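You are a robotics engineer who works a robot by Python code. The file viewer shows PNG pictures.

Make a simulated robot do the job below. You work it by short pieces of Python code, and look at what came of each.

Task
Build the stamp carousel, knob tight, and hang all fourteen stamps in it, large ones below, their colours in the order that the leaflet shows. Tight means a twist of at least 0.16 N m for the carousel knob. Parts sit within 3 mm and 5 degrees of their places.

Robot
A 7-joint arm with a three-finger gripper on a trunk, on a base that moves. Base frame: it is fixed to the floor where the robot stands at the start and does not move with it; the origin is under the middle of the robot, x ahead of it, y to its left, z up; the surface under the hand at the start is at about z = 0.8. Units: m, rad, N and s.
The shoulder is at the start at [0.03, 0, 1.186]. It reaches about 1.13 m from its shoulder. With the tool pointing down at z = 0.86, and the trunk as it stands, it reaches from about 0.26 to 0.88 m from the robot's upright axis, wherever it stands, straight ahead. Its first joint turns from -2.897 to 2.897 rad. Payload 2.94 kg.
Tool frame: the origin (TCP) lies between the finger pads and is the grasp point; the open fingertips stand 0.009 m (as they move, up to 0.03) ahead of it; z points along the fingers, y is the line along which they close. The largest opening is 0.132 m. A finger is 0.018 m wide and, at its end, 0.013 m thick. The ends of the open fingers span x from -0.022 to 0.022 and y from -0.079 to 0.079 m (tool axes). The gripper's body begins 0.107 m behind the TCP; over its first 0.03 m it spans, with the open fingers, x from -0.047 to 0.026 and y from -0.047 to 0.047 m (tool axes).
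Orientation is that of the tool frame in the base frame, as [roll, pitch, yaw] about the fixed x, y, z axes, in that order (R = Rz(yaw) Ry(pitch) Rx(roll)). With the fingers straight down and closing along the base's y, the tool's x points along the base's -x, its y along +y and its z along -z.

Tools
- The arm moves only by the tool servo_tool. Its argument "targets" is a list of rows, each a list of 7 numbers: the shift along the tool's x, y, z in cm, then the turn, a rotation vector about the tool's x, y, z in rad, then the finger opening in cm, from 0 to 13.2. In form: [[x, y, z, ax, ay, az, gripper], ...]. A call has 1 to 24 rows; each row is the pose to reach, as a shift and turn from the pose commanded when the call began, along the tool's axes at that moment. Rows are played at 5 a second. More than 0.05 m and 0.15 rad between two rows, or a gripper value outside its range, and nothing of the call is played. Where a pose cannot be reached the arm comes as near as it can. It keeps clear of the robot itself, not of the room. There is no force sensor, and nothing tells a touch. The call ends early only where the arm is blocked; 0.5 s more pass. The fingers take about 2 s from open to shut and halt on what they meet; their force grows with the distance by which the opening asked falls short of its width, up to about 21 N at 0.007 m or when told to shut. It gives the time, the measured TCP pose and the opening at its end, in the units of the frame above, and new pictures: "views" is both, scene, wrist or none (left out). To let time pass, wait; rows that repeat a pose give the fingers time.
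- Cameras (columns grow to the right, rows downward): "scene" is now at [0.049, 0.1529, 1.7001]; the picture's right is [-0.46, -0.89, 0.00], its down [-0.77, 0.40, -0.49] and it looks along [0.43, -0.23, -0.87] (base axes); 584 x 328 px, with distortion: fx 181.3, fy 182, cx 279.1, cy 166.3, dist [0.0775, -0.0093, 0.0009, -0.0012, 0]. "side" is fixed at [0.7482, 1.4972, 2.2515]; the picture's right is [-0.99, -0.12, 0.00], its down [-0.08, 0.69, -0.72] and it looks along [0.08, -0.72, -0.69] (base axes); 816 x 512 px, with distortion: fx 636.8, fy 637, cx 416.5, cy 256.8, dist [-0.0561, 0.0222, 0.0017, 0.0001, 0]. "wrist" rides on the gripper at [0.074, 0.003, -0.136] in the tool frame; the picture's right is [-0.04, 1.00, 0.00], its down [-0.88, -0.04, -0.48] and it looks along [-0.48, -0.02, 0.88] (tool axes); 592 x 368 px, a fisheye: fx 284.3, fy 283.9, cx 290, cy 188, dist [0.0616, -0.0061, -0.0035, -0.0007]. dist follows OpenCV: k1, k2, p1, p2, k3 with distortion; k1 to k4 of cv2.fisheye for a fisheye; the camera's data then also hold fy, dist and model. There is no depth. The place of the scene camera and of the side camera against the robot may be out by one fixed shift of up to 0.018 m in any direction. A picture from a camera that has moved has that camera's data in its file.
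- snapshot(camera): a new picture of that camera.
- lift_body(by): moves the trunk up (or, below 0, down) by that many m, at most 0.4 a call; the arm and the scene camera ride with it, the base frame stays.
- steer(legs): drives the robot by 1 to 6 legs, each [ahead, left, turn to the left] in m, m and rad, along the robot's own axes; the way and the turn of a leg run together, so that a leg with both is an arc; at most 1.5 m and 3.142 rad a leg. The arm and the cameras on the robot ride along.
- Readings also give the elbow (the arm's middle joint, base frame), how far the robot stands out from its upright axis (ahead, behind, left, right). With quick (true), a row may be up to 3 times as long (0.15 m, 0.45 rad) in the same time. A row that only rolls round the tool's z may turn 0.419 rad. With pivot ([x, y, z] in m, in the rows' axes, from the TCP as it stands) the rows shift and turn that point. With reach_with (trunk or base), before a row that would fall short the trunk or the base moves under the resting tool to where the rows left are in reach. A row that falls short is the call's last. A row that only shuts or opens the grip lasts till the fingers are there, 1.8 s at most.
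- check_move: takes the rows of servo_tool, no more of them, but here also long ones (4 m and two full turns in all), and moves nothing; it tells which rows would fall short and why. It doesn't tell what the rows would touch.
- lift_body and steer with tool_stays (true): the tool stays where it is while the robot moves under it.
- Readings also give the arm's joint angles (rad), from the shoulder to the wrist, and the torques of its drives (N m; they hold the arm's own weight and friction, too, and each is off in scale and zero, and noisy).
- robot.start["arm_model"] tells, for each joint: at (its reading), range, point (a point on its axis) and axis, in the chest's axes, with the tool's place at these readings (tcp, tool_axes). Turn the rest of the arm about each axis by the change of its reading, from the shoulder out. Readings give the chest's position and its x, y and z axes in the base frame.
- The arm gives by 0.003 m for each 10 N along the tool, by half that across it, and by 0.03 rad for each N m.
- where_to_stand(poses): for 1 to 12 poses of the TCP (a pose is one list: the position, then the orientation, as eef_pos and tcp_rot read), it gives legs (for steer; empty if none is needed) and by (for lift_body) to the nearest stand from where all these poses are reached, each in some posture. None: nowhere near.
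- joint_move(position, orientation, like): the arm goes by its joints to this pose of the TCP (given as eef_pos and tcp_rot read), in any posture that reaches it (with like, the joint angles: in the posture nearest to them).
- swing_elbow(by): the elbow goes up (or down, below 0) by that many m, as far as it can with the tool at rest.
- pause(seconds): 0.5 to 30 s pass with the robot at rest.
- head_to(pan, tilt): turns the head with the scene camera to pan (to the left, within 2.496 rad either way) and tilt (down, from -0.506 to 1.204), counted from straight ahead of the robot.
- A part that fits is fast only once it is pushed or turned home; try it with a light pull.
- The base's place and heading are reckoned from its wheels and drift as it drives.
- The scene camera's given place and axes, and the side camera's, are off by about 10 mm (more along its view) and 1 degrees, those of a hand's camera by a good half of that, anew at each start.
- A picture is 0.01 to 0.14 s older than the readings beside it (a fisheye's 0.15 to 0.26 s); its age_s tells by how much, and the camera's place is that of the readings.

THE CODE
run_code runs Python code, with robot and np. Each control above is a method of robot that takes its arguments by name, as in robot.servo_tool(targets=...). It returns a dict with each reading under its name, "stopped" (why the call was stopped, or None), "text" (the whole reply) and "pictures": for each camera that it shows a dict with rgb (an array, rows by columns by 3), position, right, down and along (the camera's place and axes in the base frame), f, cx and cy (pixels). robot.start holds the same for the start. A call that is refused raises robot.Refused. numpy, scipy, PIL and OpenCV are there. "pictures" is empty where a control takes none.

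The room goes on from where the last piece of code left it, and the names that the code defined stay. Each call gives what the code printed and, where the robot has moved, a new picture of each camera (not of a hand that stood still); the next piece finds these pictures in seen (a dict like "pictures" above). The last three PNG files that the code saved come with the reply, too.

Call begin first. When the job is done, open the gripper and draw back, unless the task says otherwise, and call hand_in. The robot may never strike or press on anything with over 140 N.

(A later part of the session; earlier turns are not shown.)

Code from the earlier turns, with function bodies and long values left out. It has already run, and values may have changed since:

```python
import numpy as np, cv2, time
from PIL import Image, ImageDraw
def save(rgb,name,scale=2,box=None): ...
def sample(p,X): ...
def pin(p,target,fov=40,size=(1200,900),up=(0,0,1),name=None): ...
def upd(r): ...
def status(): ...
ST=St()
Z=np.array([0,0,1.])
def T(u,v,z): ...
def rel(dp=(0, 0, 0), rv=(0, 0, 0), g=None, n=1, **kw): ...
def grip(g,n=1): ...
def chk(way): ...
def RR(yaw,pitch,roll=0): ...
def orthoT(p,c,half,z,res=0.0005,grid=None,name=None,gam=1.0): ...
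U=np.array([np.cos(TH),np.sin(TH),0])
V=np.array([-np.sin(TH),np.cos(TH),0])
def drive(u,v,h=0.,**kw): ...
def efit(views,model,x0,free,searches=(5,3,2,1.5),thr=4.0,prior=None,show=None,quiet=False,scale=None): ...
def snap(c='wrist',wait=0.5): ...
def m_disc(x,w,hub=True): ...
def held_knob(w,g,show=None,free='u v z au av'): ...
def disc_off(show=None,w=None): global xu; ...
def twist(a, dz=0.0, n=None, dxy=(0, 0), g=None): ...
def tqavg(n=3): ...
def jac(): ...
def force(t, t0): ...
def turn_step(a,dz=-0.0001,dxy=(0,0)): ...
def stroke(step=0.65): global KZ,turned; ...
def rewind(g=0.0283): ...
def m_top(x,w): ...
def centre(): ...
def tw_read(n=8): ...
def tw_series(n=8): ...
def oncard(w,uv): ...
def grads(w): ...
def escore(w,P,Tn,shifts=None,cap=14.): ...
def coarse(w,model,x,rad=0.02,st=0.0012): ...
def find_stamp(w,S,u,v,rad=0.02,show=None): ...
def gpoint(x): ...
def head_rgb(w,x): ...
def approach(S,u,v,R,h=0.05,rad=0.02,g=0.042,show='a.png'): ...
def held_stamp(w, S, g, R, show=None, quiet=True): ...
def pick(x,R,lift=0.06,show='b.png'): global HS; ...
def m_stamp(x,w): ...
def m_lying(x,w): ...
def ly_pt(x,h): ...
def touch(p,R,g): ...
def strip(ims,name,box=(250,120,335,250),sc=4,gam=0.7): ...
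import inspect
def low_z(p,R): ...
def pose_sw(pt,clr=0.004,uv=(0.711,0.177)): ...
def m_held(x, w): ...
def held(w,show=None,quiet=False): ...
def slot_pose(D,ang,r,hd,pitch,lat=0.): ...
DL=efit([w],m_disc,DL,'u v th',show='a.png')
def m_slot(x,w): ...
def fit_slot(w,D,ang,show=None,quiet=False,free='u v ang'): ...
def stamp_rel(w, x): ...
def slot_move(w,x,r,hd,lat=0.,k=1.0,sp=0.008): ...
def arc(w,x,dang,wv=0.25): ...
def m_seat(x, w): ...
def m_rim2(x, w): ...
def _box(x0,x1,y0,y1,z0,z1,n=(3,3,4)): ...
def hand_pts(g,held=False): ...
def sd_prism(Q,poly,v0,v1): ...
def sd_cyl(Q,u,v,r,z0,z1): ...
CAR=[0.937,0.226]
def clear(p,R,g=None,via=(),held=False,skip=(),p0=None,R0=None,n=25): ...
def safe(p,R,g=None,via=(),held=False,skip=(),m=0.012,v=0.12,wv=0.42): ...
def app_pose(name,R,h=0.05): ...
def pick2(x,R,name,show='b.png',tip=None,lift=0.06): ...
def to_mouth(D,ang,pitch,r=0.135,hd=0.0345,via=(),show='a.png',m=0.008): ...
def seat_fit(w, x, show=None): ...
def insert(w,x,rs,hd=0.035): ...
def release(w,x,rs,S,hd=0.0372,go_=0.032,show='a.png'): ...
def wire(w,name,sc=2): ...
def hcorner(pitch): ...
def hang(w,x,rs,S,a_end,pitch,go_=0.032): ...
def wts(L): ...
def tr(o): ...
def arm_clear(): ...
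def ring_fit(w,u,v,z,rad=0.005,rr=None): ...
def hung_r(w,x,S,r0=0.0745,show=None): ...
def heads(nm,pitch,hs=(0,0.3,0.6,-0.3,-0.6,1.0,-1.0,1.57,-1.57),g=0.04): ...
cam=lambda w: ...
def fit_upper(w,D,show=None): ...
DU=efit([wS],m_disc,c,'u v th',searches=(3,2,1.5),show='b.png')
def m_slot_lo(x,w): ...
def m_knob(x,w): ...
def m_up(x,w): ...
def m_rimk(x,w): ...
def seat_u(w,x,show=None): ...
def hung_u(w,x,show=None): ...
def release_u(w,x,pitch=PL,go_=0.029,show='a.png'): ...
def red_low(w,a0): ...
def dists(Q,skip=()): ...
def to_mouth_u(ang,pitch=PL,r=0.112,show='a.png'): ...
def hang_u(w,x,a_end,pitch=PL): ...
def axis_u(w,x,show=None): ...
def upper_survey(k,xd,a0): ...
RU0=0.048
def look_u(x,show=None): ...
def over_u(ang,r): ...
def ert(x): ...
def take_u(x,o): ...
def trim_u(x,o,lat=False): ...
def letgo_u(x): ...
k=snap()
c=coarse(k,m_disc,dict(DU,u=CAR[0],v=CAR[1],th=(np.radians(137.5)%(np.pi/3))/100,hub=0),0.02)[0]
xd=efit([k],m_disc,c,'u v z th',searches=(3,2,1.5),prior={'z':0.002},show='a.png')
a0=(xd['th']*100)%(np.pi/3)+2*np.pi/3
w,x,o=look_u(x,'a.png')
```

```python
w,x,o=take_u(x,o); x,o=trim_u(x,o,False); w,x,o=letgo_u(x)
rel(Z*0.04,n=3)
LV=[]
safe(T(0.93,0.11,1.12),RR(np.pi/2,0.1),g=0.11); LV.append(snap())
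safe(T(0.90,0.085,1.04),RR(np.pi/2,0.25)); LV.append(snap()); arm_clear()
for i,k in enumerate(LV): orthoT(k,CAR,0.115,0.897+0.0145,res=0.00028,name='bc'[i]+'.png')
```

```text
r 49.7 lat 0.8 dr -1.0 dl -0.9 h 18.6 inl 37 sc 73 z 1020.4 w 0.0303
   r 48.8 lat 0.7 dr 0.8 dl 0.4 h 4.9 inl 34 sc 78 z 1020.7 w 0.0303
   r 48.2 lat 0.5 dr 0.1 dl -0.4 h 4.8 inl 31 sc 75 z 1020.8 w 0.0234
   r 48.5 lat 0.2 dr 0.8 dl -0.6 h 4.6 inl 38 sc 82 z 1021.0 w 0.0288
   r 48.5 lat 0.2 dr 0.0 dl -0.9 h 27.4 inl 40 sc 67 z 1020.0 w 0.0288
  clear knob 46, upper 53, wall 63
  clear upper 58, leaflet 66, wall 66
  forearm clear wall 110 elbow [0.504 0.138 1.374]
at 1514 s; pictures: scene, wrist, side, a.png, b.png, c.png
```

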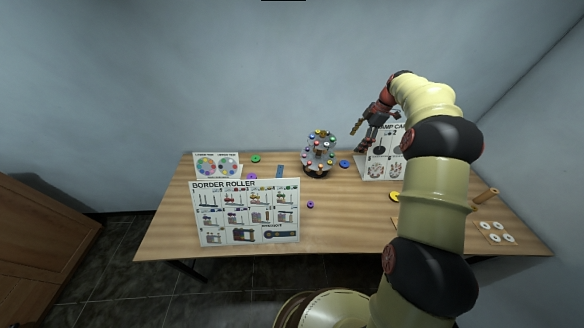

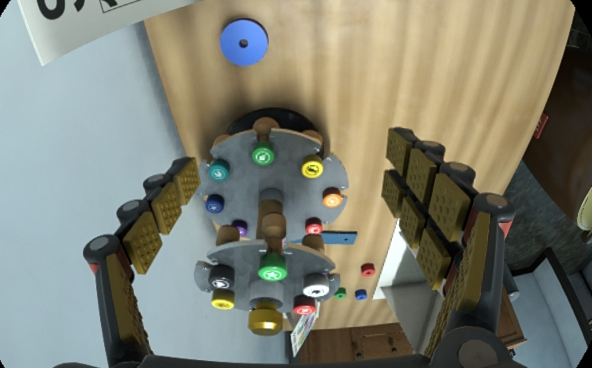

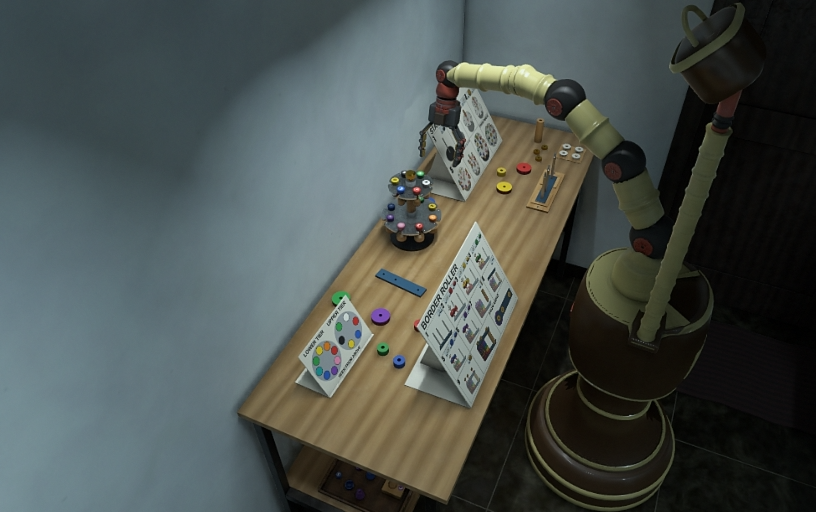

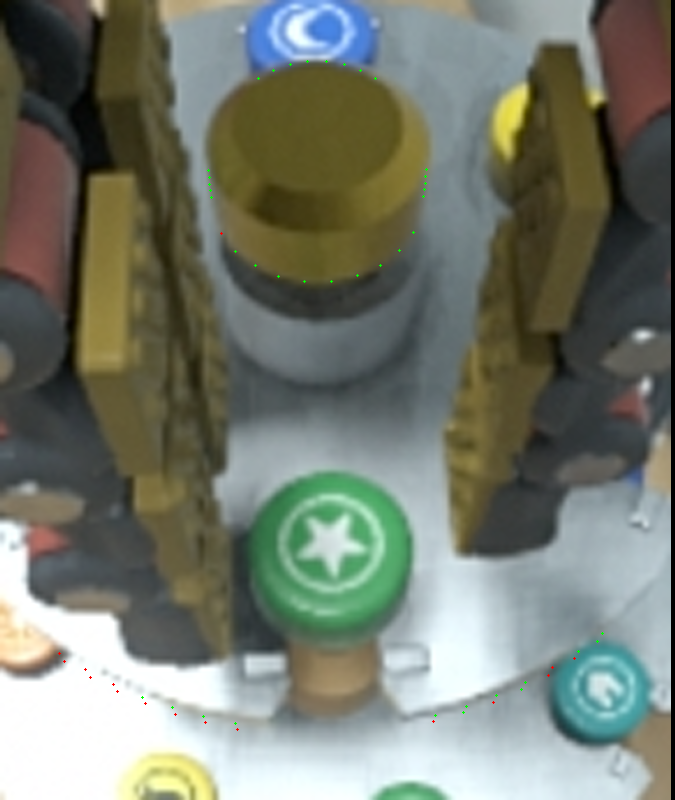

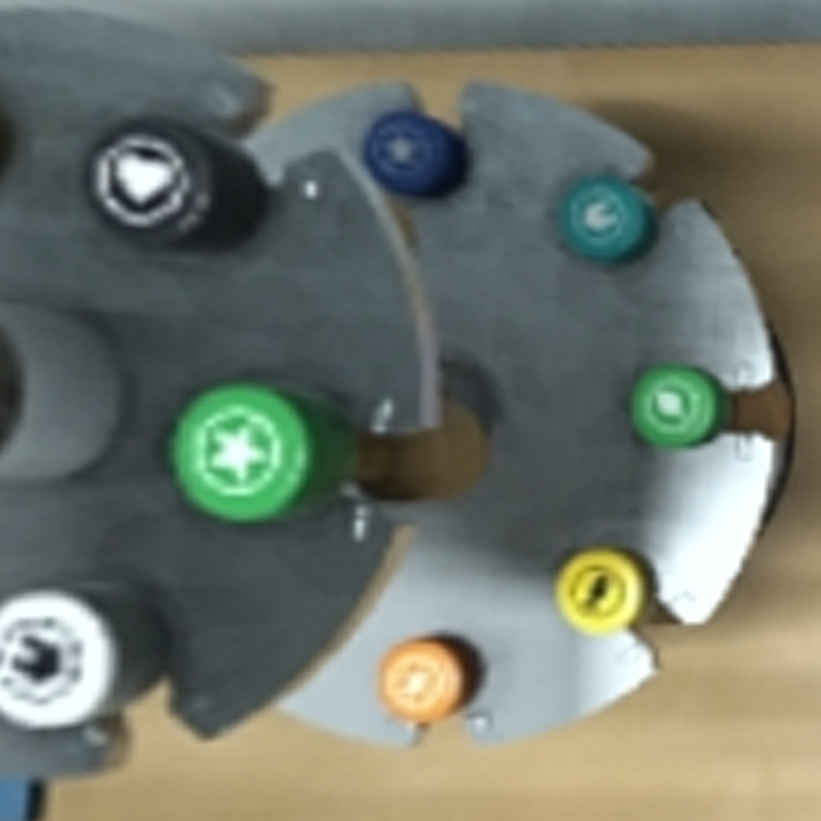

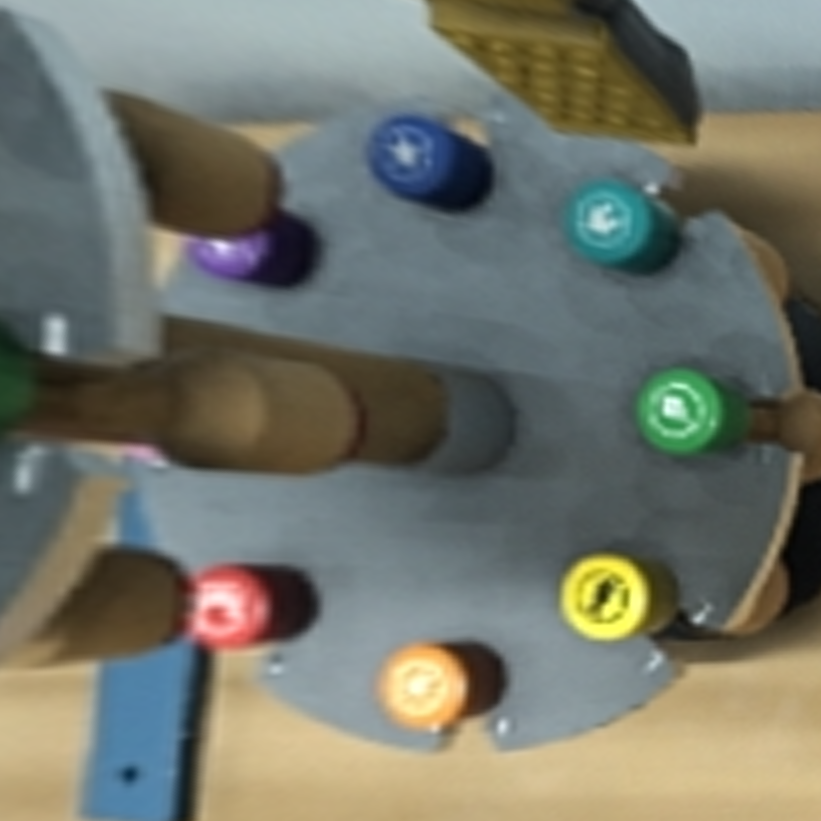

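```python
safe(T(0.83,0.12,1.14),RR(0.8,0.15))
safe(T(0.80,0.238,1.08),RR(0,0.15)); LV.append(snap())
safe(T(0.85,0.36,1.15),RR(-0.9,0.1))
safe(T(0.93,0.37,1.12),RR(-np.pi/2,0.1)); LV.append(snap())
safe(T(0.92,0.40,1.04),RR(-np.pi/2,0.25)); LV.append(snap()); arm_clear()
names=('red','orange','yellow','green','teal','blue','purple','pink')
def lower_survey(k,which,show=None):
    D=dict(DL,u=CAR[0],v=CAR[1],z=0.897,th=(np.radians(137)%(np.pi/4))/100,hub=0,low=0,au=0.,av=0.)
    D=coarse(k,m_disc,D,0.005,0.001)[0]
    D=efit([k],m_disc,D,'u v th',searches=(3,2,1.5),show=show)
    a0=(D['th']*100)%(np.pi/4)+3*np.pi/4; c0=np.array([D['u'],D['v']]); s='red slot %.1f | '%np.degrees(a0)
    for i,nm in enumerate(names):
        if nm not in which: continue
        t=a0+i*np.pi/4; er=np.array([np.cos(t),np.sin(t)])
        c,rr,sc=ring_fit(k,*(c0+0.074*er),D['z']-0.0463+0.0612,rr=0.007); d=c-c0; s+='%s %.1f/%.1f (%.0f)  '%(nm,d@er*1e3,d@[-er[1],er[0]]*1e3,sc)
    print(s)
lower_survey(LV[0],('orange','yellow','green','teal','blue'),'a.png'); lower_survey(LV[1],('red','orange','yellow','green','teal','blue'))
lower_survey(LV[2],('pink','red','orange','yellow','green'))
lower_survey(LV[3],('blue','purple','pink','red','orange'),'b.png'); lower_survey(LV[4],('blue','purple','pink','red','orange','teal'))
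orthoT(LV[4],CAR,0.115,0.897+0.0145,res=0.00028,name='c.png');
```

```text
clear leaflet 63, upper 68, wall 90
  clear upper 50, knob 95, border 120
  clear upper 49, knob 93, border 122
  clear wall 63, upper 72, knob 101
  clear upper 58, wall 62, knob 101
  forearm clear wall 94 elbow [0.518 0.343 1.361]
u=932.9(0.1) v=238.7(0.1) th=0.1(0.0) | inl 82/168 med 0.40
red slot 135.4 | orange 75.3/1.4 (20)  yellow 72.9/1.3 (32)  green 73.5/1.5 (22)  teal 76.5/0.9 (14)  blue 71.3/3.9 (9)  
u=930.8(0.1) v=234.8(0.1) th=0.2(0.0) | inl 79/168 med 0.54
red slot 136.2 | red 77.3/-4.5 (28)  orange 74.6/-2.5 (24)  yellow 70.3/-0.9 (41)  green 70.9/1.4 (43)  teal 75.4/2.2 (21)  blue 74.6/3.2 (14)  
u=931.9(0.1) v=238.4(0.1) th=0.3(0.0) | inl 91/168 med 0.43
red slot 136.5 | red 75.1/-2.4 (38)  orange 74.8/0.1 (37)  yellow 72.8/0.1 (27)  green 73.8/-0.1 (27)  pink 72.2/1.1 (19)  
u=932.8(0.1) v=238.0(0.1) th=0.2(0.0) | inl 73/168 med 0.39
red slot 136.0 | red 78.0/-3.5 (29)  orange 75.2/1.0 (21)  blue 73.1/0.3 (15)  purple 73.3/0.6 (20)  pink 78.9/-2.8 (16)  
u=933.2(0.1) v=242.1(0.1) th=0.2(0.0) | inl 69/168 med 0.44
red slot 136.0 | red 73.7/0.9 (35)  orange 76.1/3.2 (21)  teal 72.0/0.7 (12)  blue 72.3/-1.7 (12)  purple 71.0/-0.4 (21)  pink 72.2/-0.9 (20)
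at 1527 s; pictures: scene, wrist, side, a.png, b.png, c.png
```

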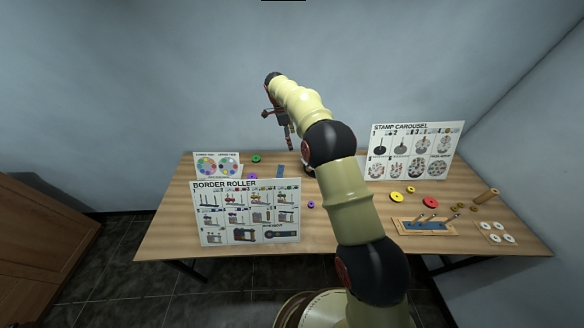

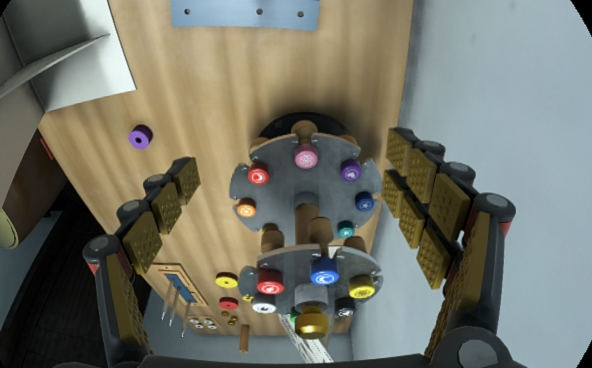

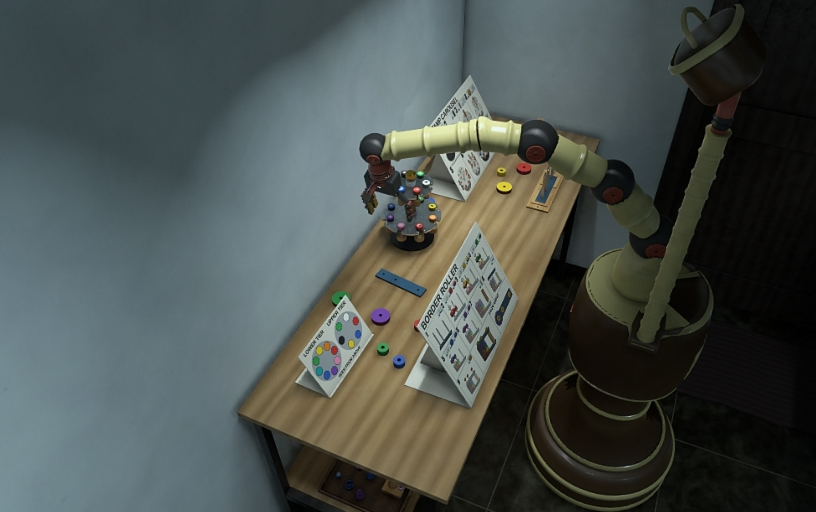

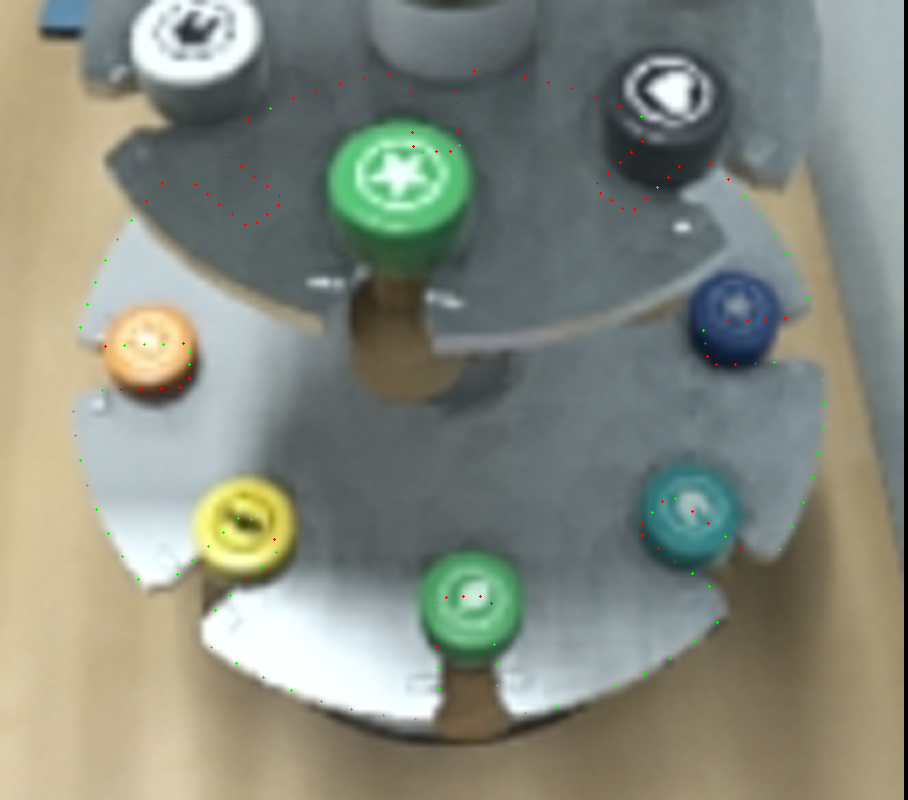

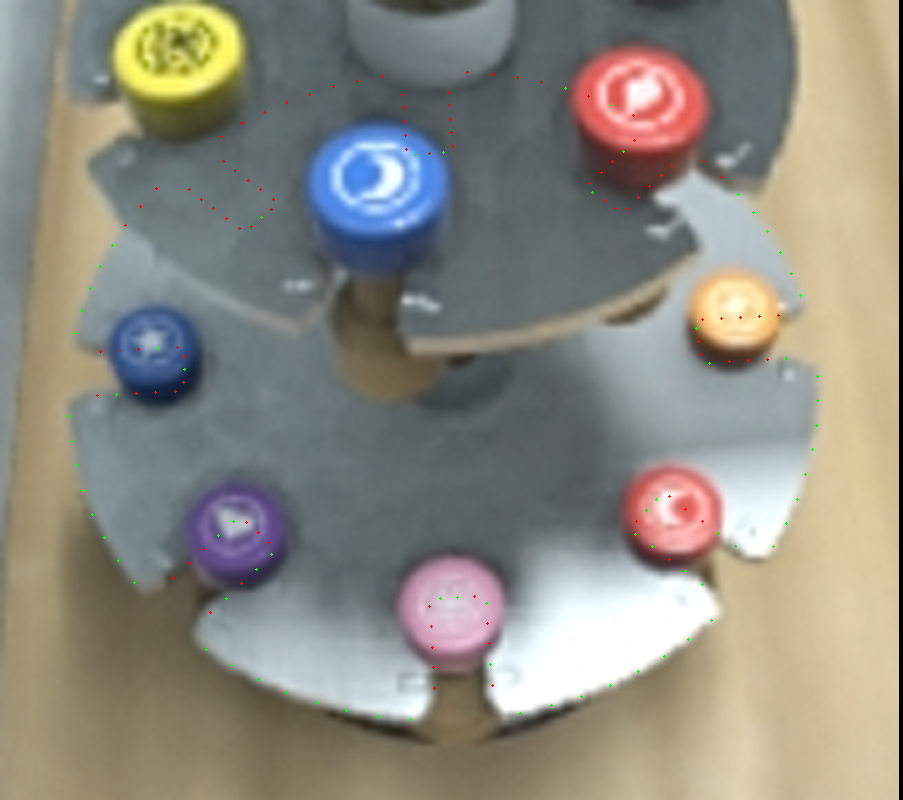

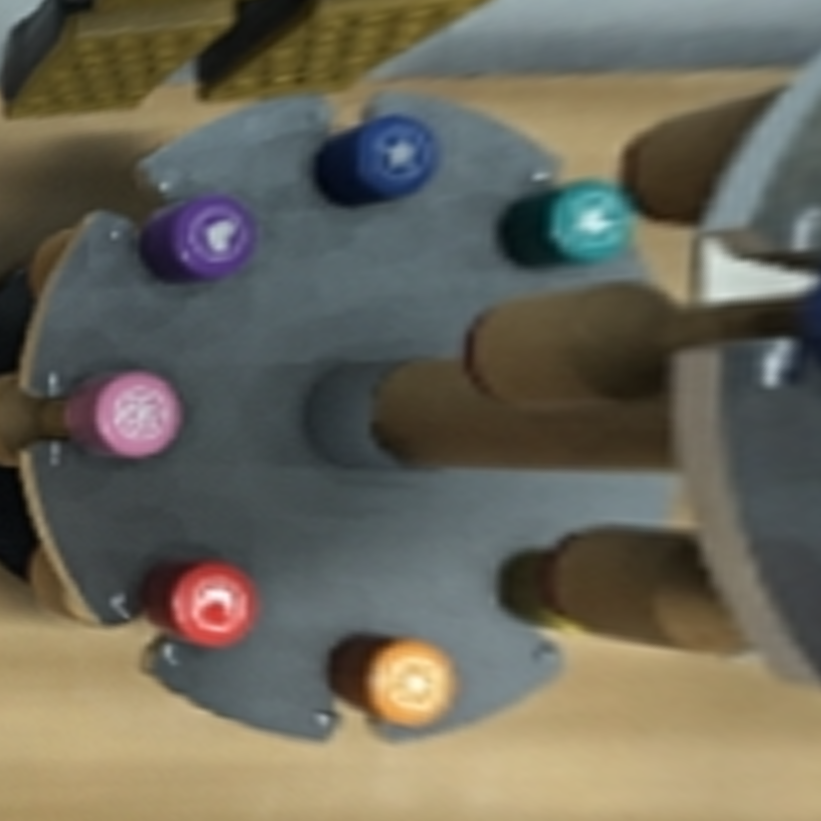

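```python
safe(T(0.90,0.39,1.15),RR(-np.pi/2,0.1),g=0.05)
safe(T(0.88,0.10,1.15),RR(-np.pi/2,0),via=[T(0.86,0.25,1.16)])
Rv=RR(-np.pi/2,0); chk([(T(0.99,0.10,1.06),Rv),(T(0.99,0.10,0.985),Rv)])
print(clear(T(0.99,0.10,0.985),Rv,via=[T(0.975,0.095,1.08)])[:4])
```

```text
clear upper 63, wall 75, lower 110
  clear knob 59, upper 86, wall 117
every row is in reach
[('wall', np.float64(0.026397450703375736)), ('knob', np.float64(0.05007064500403793)), ('lower', np.float64(0.05255730854743463)), ('leaflet', np.float64(0.05564317579848601))]
at 1532 s; pictures: scene, wrist, side
```

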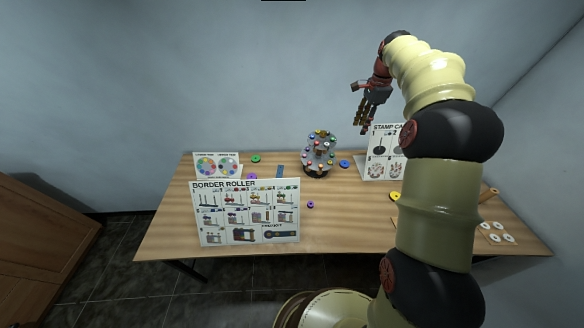

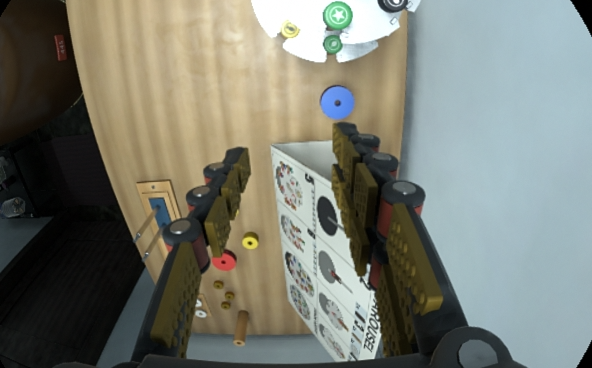

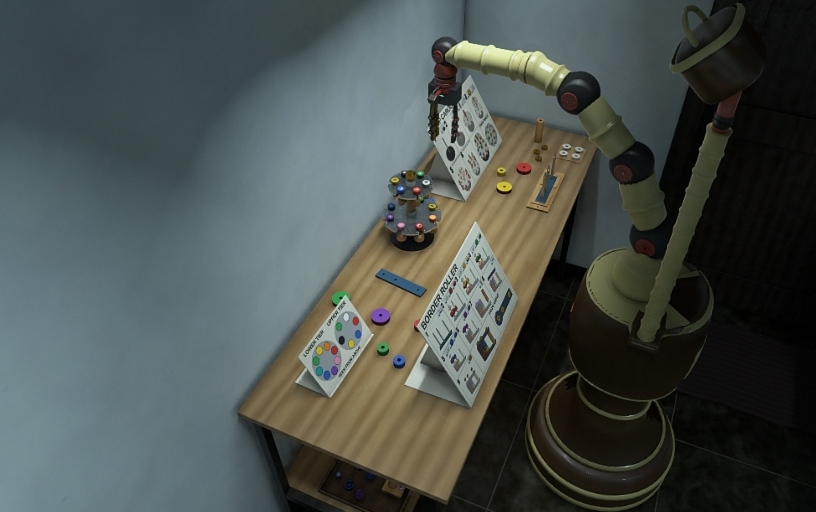

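```python
safe(T(0.992,0.092,0.99),Rv,via=[T(0.975,0.092,1.09)],g=0.04,v=0.08); TV=[snap()]; arm_clear()
safe(T(0.995,0.085,0.975),Rv,v=0.05); TV.append(snap())
ang=np.radians(316.3); er=U*np.cos(ang)+V*np.sin(ang); et=np.cross(Z,er)
def polar_view(k,ang,z,res=0.00007):
    er=U*np.cos(ang)+V*np.sin(ang); et=np.cross(Z,er)
    rr,ll=np.meshgrid(np.arange(0.105,0.058,-res),np.arange(0.022,-0.022,-res),indexing='ij')
    im=sample(k,T(CAR[0],CAR[1],z)+rr[...,None]*er+ll[...,None]*et).copy()
    for r in np.arange(0.06,0.105,0.005): y=int((0.105-r)/res); cv2.line(im,(0,y),(14,y),(255,0,0),1); cv2.putText(im,'%.0f'%(r*1e3),(16,y+4),0,.4,(255,0,0),1)
    return (255*(im/255)**0.75).astype(np.uint8)
print([cam(k) for k in TV])
Image.fromarray(np.hstack([polar_view(k,ang,0.897) for k in TV])).save('a.png')
Image.fromarray(np.hstack([polar_view(k,ang,0.912) for k in TV])).save('b.png')
```

```text
clear wall 24, leaflet 51, knob 58
  forearm clear wall 20 elbow [0.581 0.171 1.286]
  clear wall 21, leaflet 38, knob 50
[array([0.9988, 0.1598, 1.1213]), array([0.9992, 0.1526, 1.1078])]
at 1537 s; pictures: scene, wrist, side, a.png, b.png
```

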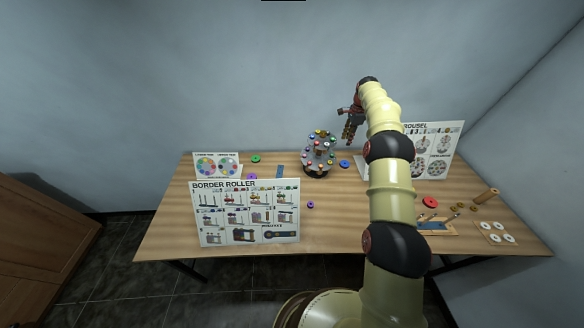

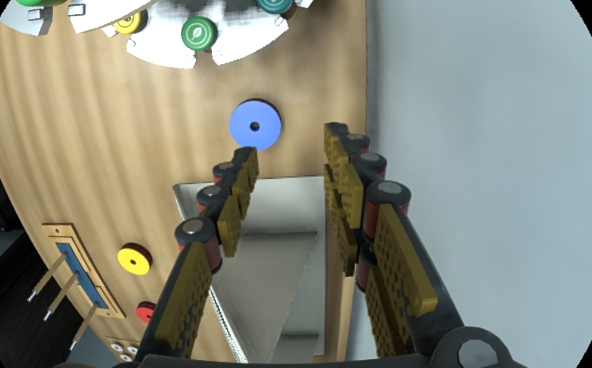

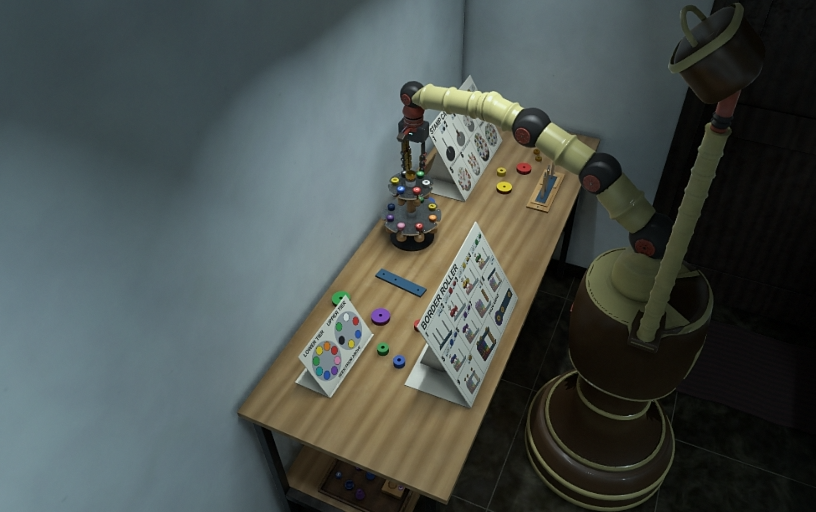

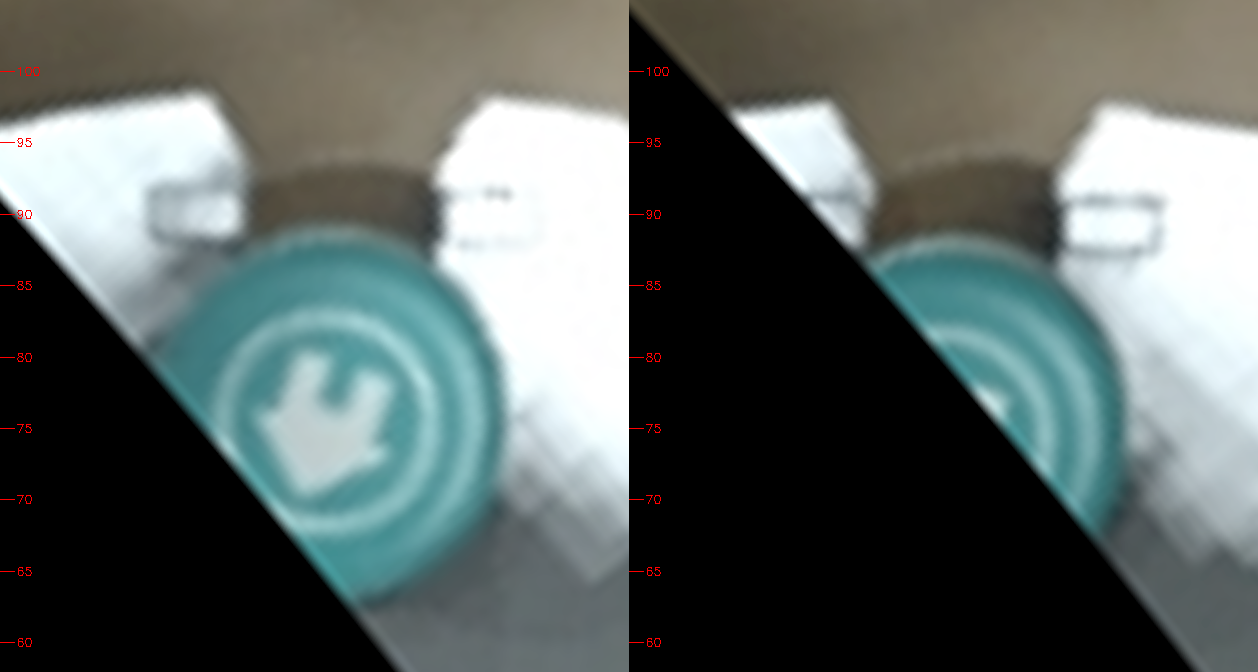

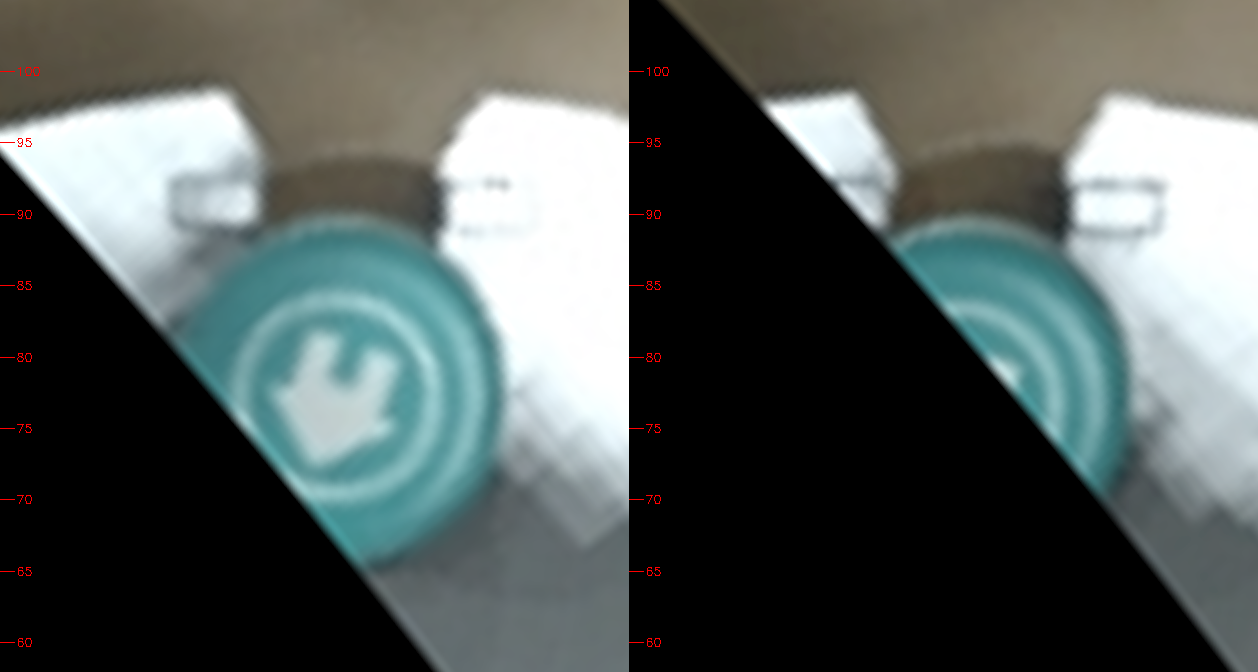

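```python
safe(T(0.88,0.09,1.15),Rv,via=[T(0.975,0.085,1.09)],v=0.08)
safe(T(0.76,0.20,1.12),RR(0,0.3),g=0.11)
import types
for n,v in list(globals().items()):
    if n.startswith('_') or isinstance(v,(types.FunctionType,types.ModuleType,type,dict)): continue
    try:
        a=np.asarray(v,dtype=float)
        if a.ndim>=1 and a.size<400 and (a.shape[-1]==7 or 'tq' in n.lower() or 'log' in n.lower() or 'tor' in n.lower()): print(n,a.shape,np.round(a,3).tolist()[:30])
    except Exception: pass
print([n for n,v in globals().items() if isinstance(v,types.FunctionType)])
```

```text
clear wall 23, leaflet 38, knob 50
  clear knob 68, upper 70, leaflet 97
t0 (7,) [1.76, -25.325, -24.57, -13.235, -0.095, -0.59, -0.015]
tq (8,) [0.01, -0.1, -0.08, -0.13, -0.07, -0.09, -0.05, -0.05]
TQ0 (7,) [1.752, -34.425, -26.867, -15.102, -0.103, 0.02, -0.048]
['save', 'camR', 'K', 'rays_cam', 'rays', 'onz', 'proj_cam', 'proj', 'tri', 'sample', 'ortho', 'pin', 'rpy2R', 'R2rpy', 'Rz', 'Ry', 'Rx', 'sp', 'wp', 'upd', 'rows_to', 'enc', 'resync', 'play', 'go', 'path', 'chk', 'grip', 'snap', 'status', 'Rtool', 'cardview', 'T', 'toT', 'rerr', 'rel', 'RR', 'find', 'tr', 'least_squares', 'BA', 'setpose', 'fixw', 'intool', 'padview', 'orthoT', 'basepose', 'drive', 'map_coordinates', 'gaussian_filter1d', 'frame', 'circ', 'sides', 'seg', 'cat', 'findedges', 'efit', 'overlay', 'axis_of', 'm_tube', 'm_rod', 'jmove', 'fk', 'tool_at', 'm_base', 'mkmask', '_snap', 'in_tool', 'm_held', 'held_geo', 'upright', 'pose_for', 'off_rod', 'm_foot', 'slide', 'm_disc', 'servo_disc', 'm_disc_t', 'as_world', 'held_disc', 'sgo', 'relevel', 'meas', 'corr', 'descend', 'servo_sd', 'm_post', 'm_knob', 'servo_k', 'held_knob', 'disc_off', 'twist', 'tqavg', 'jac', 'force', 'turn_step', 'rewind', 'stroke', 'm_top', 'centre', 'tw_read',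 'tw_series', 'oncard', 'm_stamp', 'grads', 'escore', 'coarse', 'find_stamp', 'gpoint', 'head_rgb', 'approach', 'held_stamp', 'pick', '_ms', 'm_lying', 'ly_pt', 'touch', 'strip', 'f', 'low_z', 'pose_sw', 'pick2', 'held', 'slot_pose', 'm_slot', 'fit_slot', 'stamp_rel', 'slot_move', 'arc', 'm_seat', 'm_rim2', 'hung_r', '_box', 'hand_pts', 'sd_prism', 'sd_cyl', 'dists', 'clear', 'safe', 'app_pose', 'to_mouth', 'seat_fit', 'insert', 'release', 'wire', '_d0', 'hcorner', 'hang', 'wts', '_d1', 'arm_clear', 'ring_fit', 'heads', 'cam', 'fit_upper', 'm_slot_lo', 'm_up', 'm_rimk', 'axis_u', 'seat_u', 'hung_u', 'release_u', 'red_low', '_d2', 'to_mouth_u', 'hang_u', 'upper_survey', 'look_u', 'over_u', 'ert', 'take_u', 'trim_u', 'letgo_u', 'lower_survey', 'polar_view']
at 1545 s; pictures: scene, wrist, side
```

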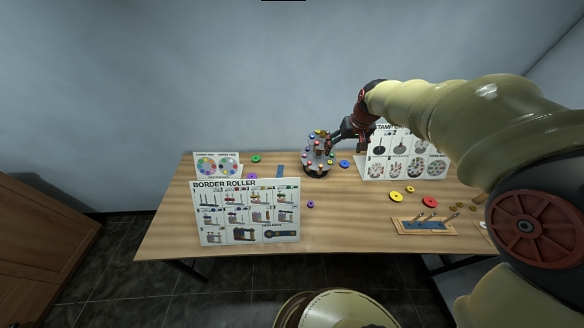

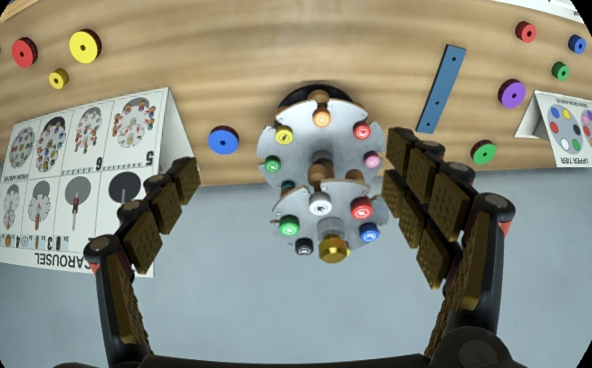

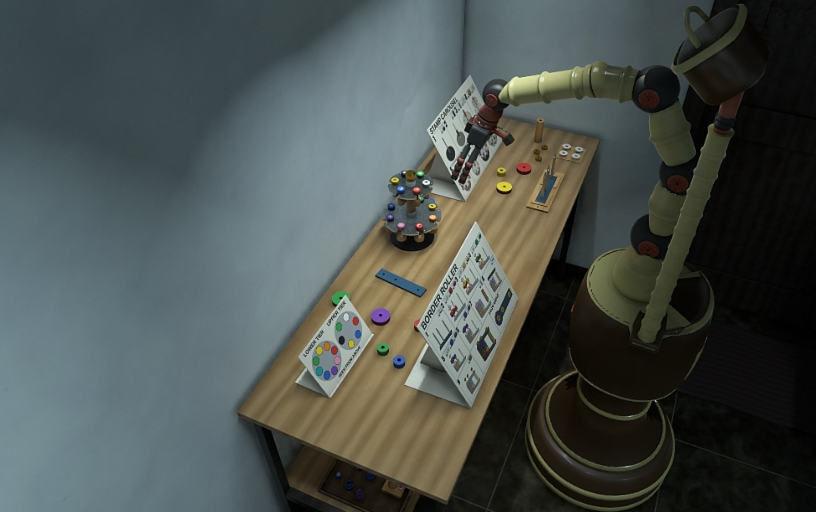

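```python
import dis
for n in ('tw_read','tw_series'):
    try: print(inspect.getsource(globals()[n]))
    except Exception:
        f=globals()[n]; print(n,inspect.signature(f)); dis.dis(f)
safe(T(0.78,0.238,0.97),RR(0,0.5)); kf=snap()
pin(kf,T(CAR[0],CAR[1],0.94),fov=70,size=(1000,1100),name='a.png'); status()
```

```text
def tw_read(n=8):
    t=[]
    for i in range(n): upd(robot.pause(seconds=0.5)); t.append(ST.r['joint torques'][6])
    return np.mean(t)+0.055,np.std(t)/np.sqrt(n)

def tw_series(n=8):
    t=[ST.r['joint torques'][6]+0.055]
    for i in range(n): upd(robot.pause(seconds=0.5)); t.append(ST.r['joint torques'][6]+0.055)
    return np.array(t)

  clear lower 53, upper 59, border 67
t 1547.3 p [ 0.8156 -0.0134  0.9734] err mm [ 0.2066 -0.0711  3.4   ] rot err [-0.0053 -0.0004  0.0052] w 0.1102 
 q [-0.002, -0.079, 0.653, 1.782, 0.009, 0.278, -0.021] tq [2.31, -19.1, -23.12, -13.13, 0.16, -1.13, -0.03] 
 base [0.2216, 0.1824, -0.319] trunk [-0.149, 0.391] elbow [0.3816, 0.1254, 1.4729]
at 1547 s; pictures: scene, wrist, side, a.png
```

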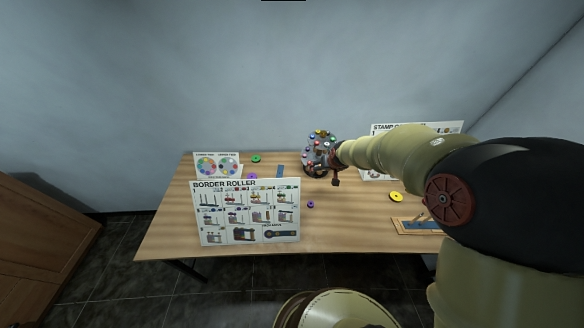

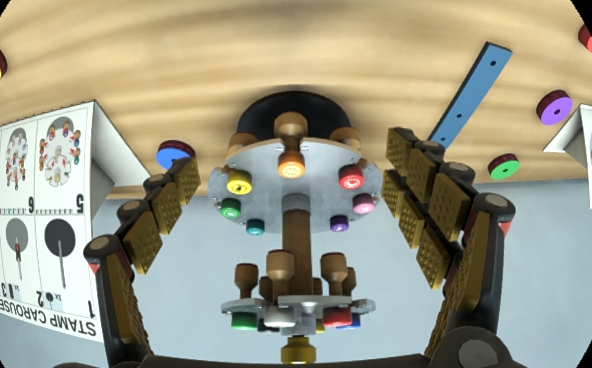

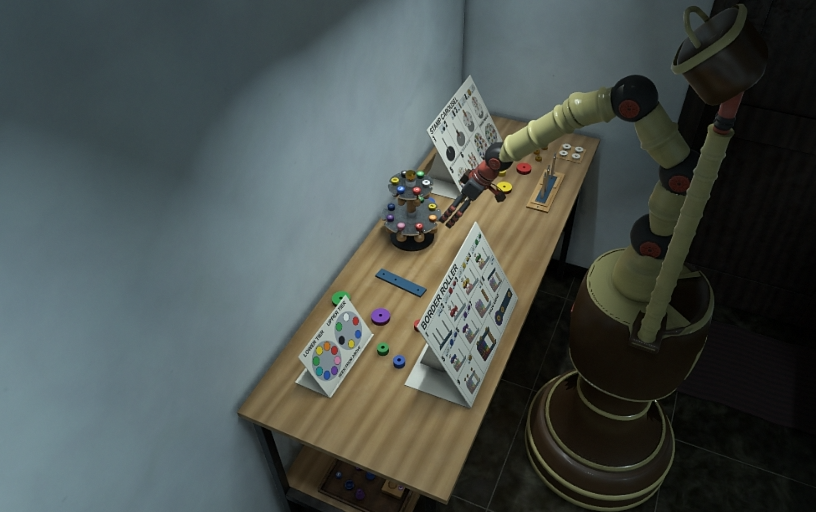

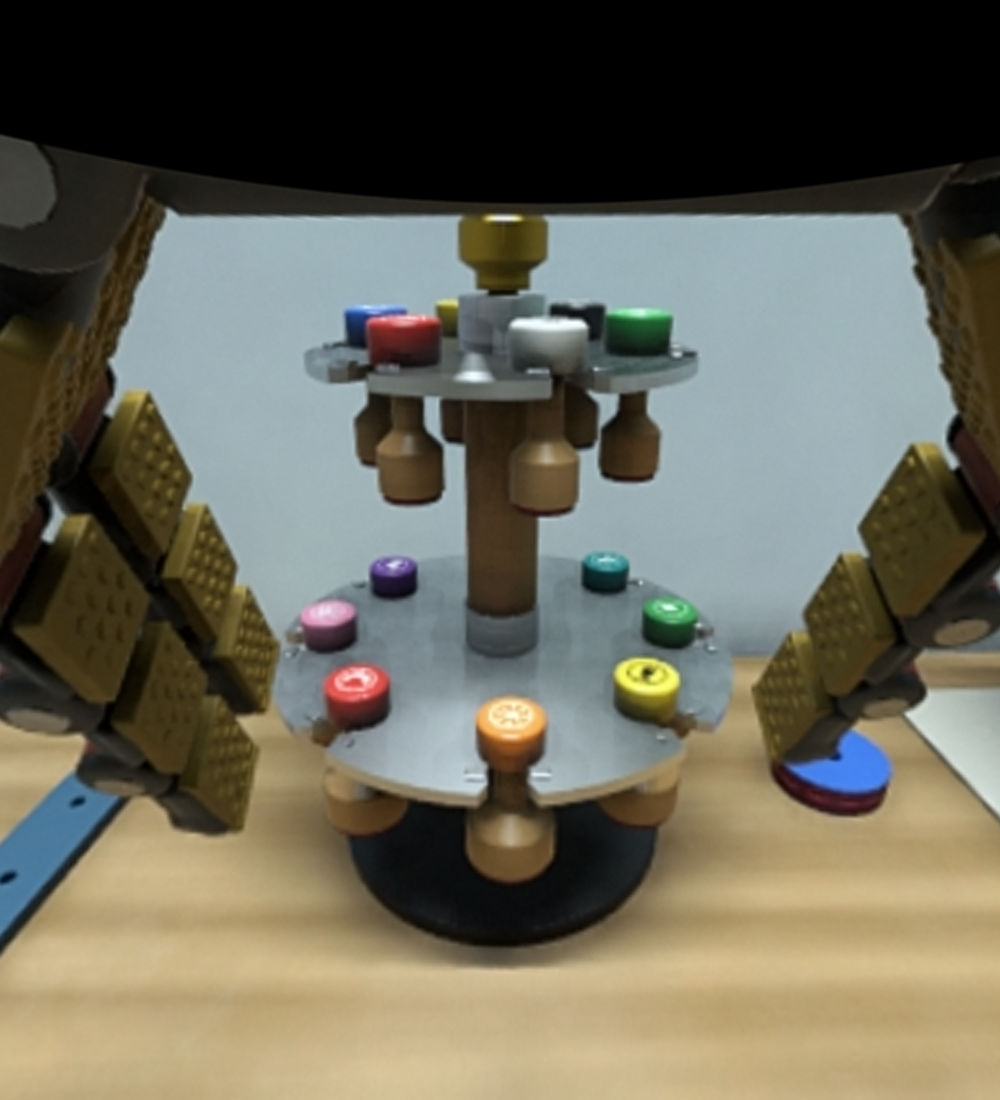

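```python
safe(T(0.60,0.10,1.20),RR(0,0.1),g=0.13,via=[T(0.73,0.20,1.05)])
upd(robot.pause(seconds=5))
s=snap('side',0); s0=robot.start['pictures']['side']
save(np.hstack([s0['rgb'][60:510,230:610],s['rgb'][60:510,230:610]]),'a.png',2)
pin(s,T(CAR[0],CAR[1],0.94),fov=10,size=(800,800),name='b.png'); status()
```

```text
clear lower 59, border 59, upper 64
t 1555.6 p [ 0.6025 -0.0898  1.1969] err mm [ 0.8154 -0.4937 -3.1   ] rot err [ 0.0066 -0.0042 -0.0043] w 0.1302 
 q [0.347, -0.269, 0.34, 1.737, 0.045, 1.239, -0.363] tq [1.86, -12.74, -18.71, -15.61, 0.17, -0.23, -0.04] 
 base [0.2216, 0.1824, -0.319] trunk [-0.149, 0.391] elbow [0.2479, 0.1721, 1.5221]
at 1556 s; pictures: scene, wrist, side, a.png, b.png
```

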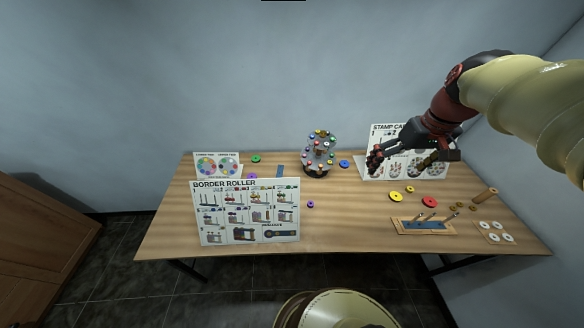

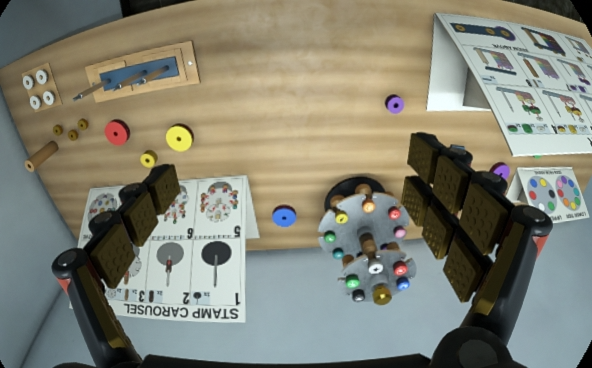

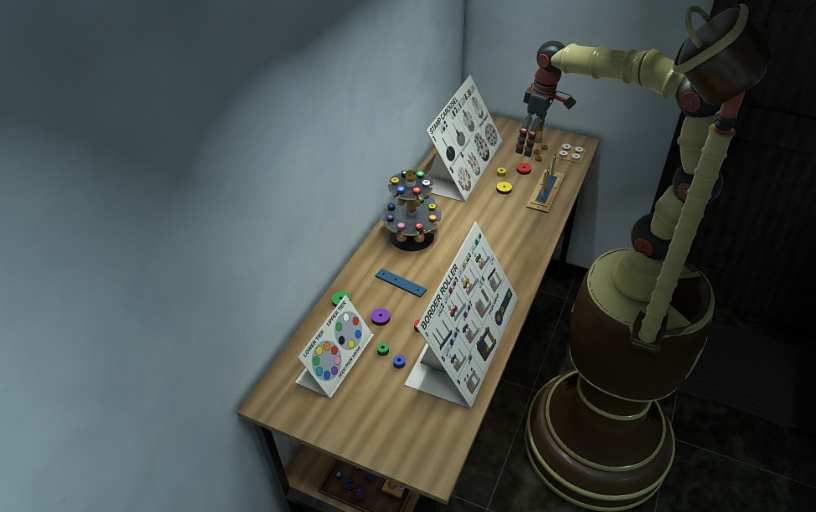

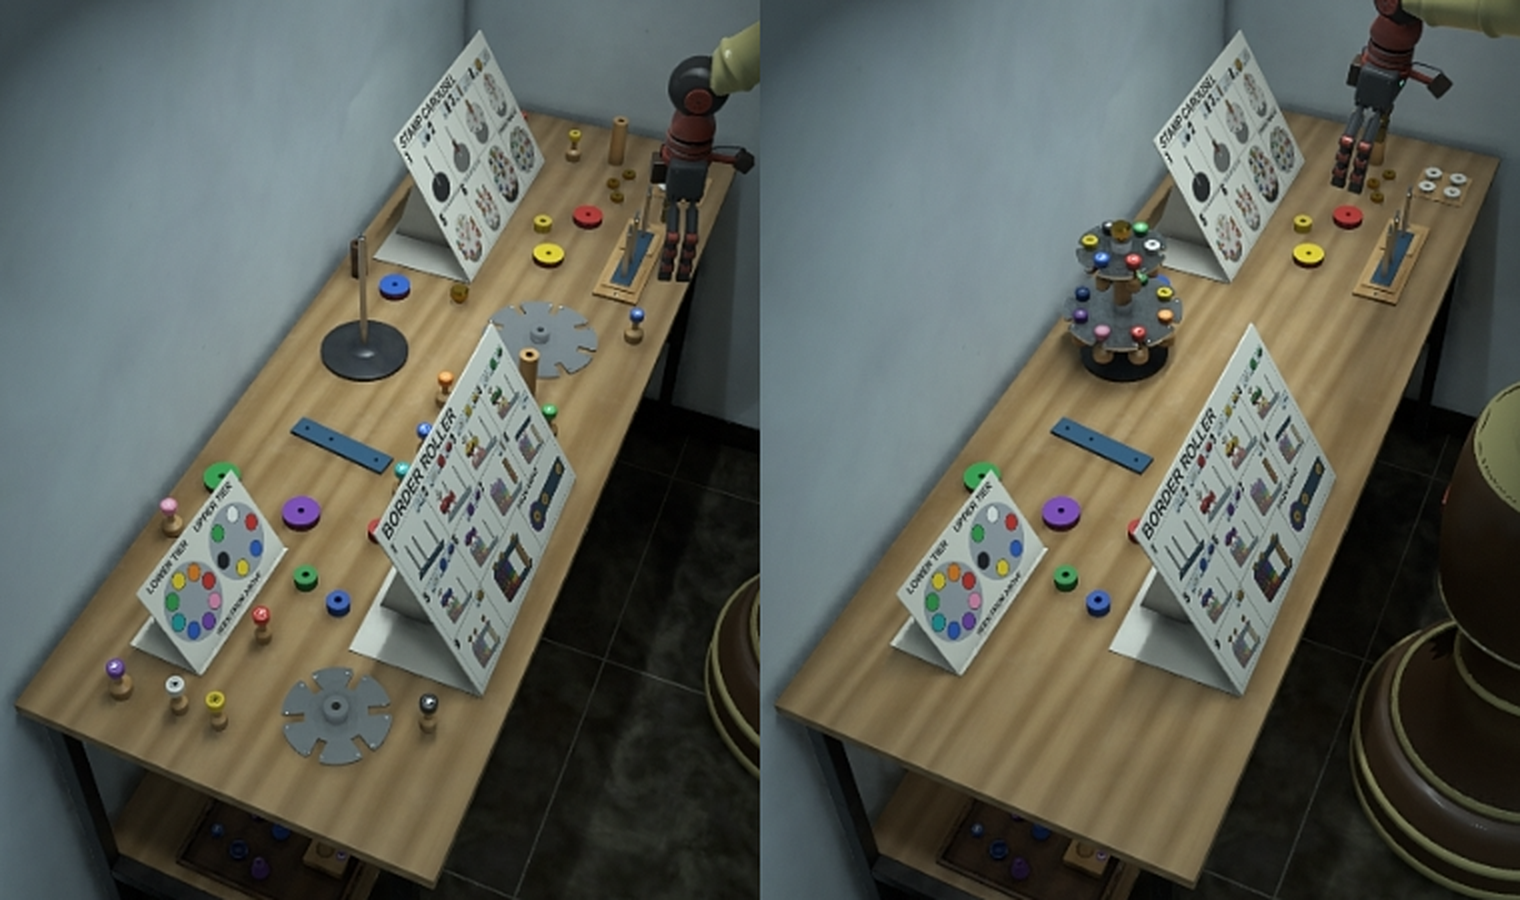

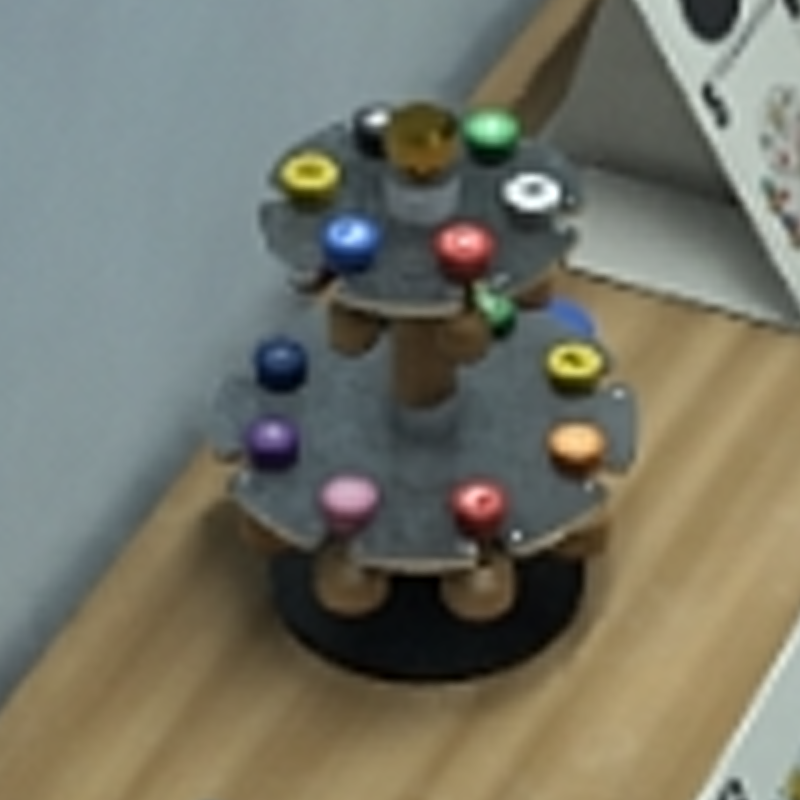

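Request:
hand_in()

```text
Handed in.
```

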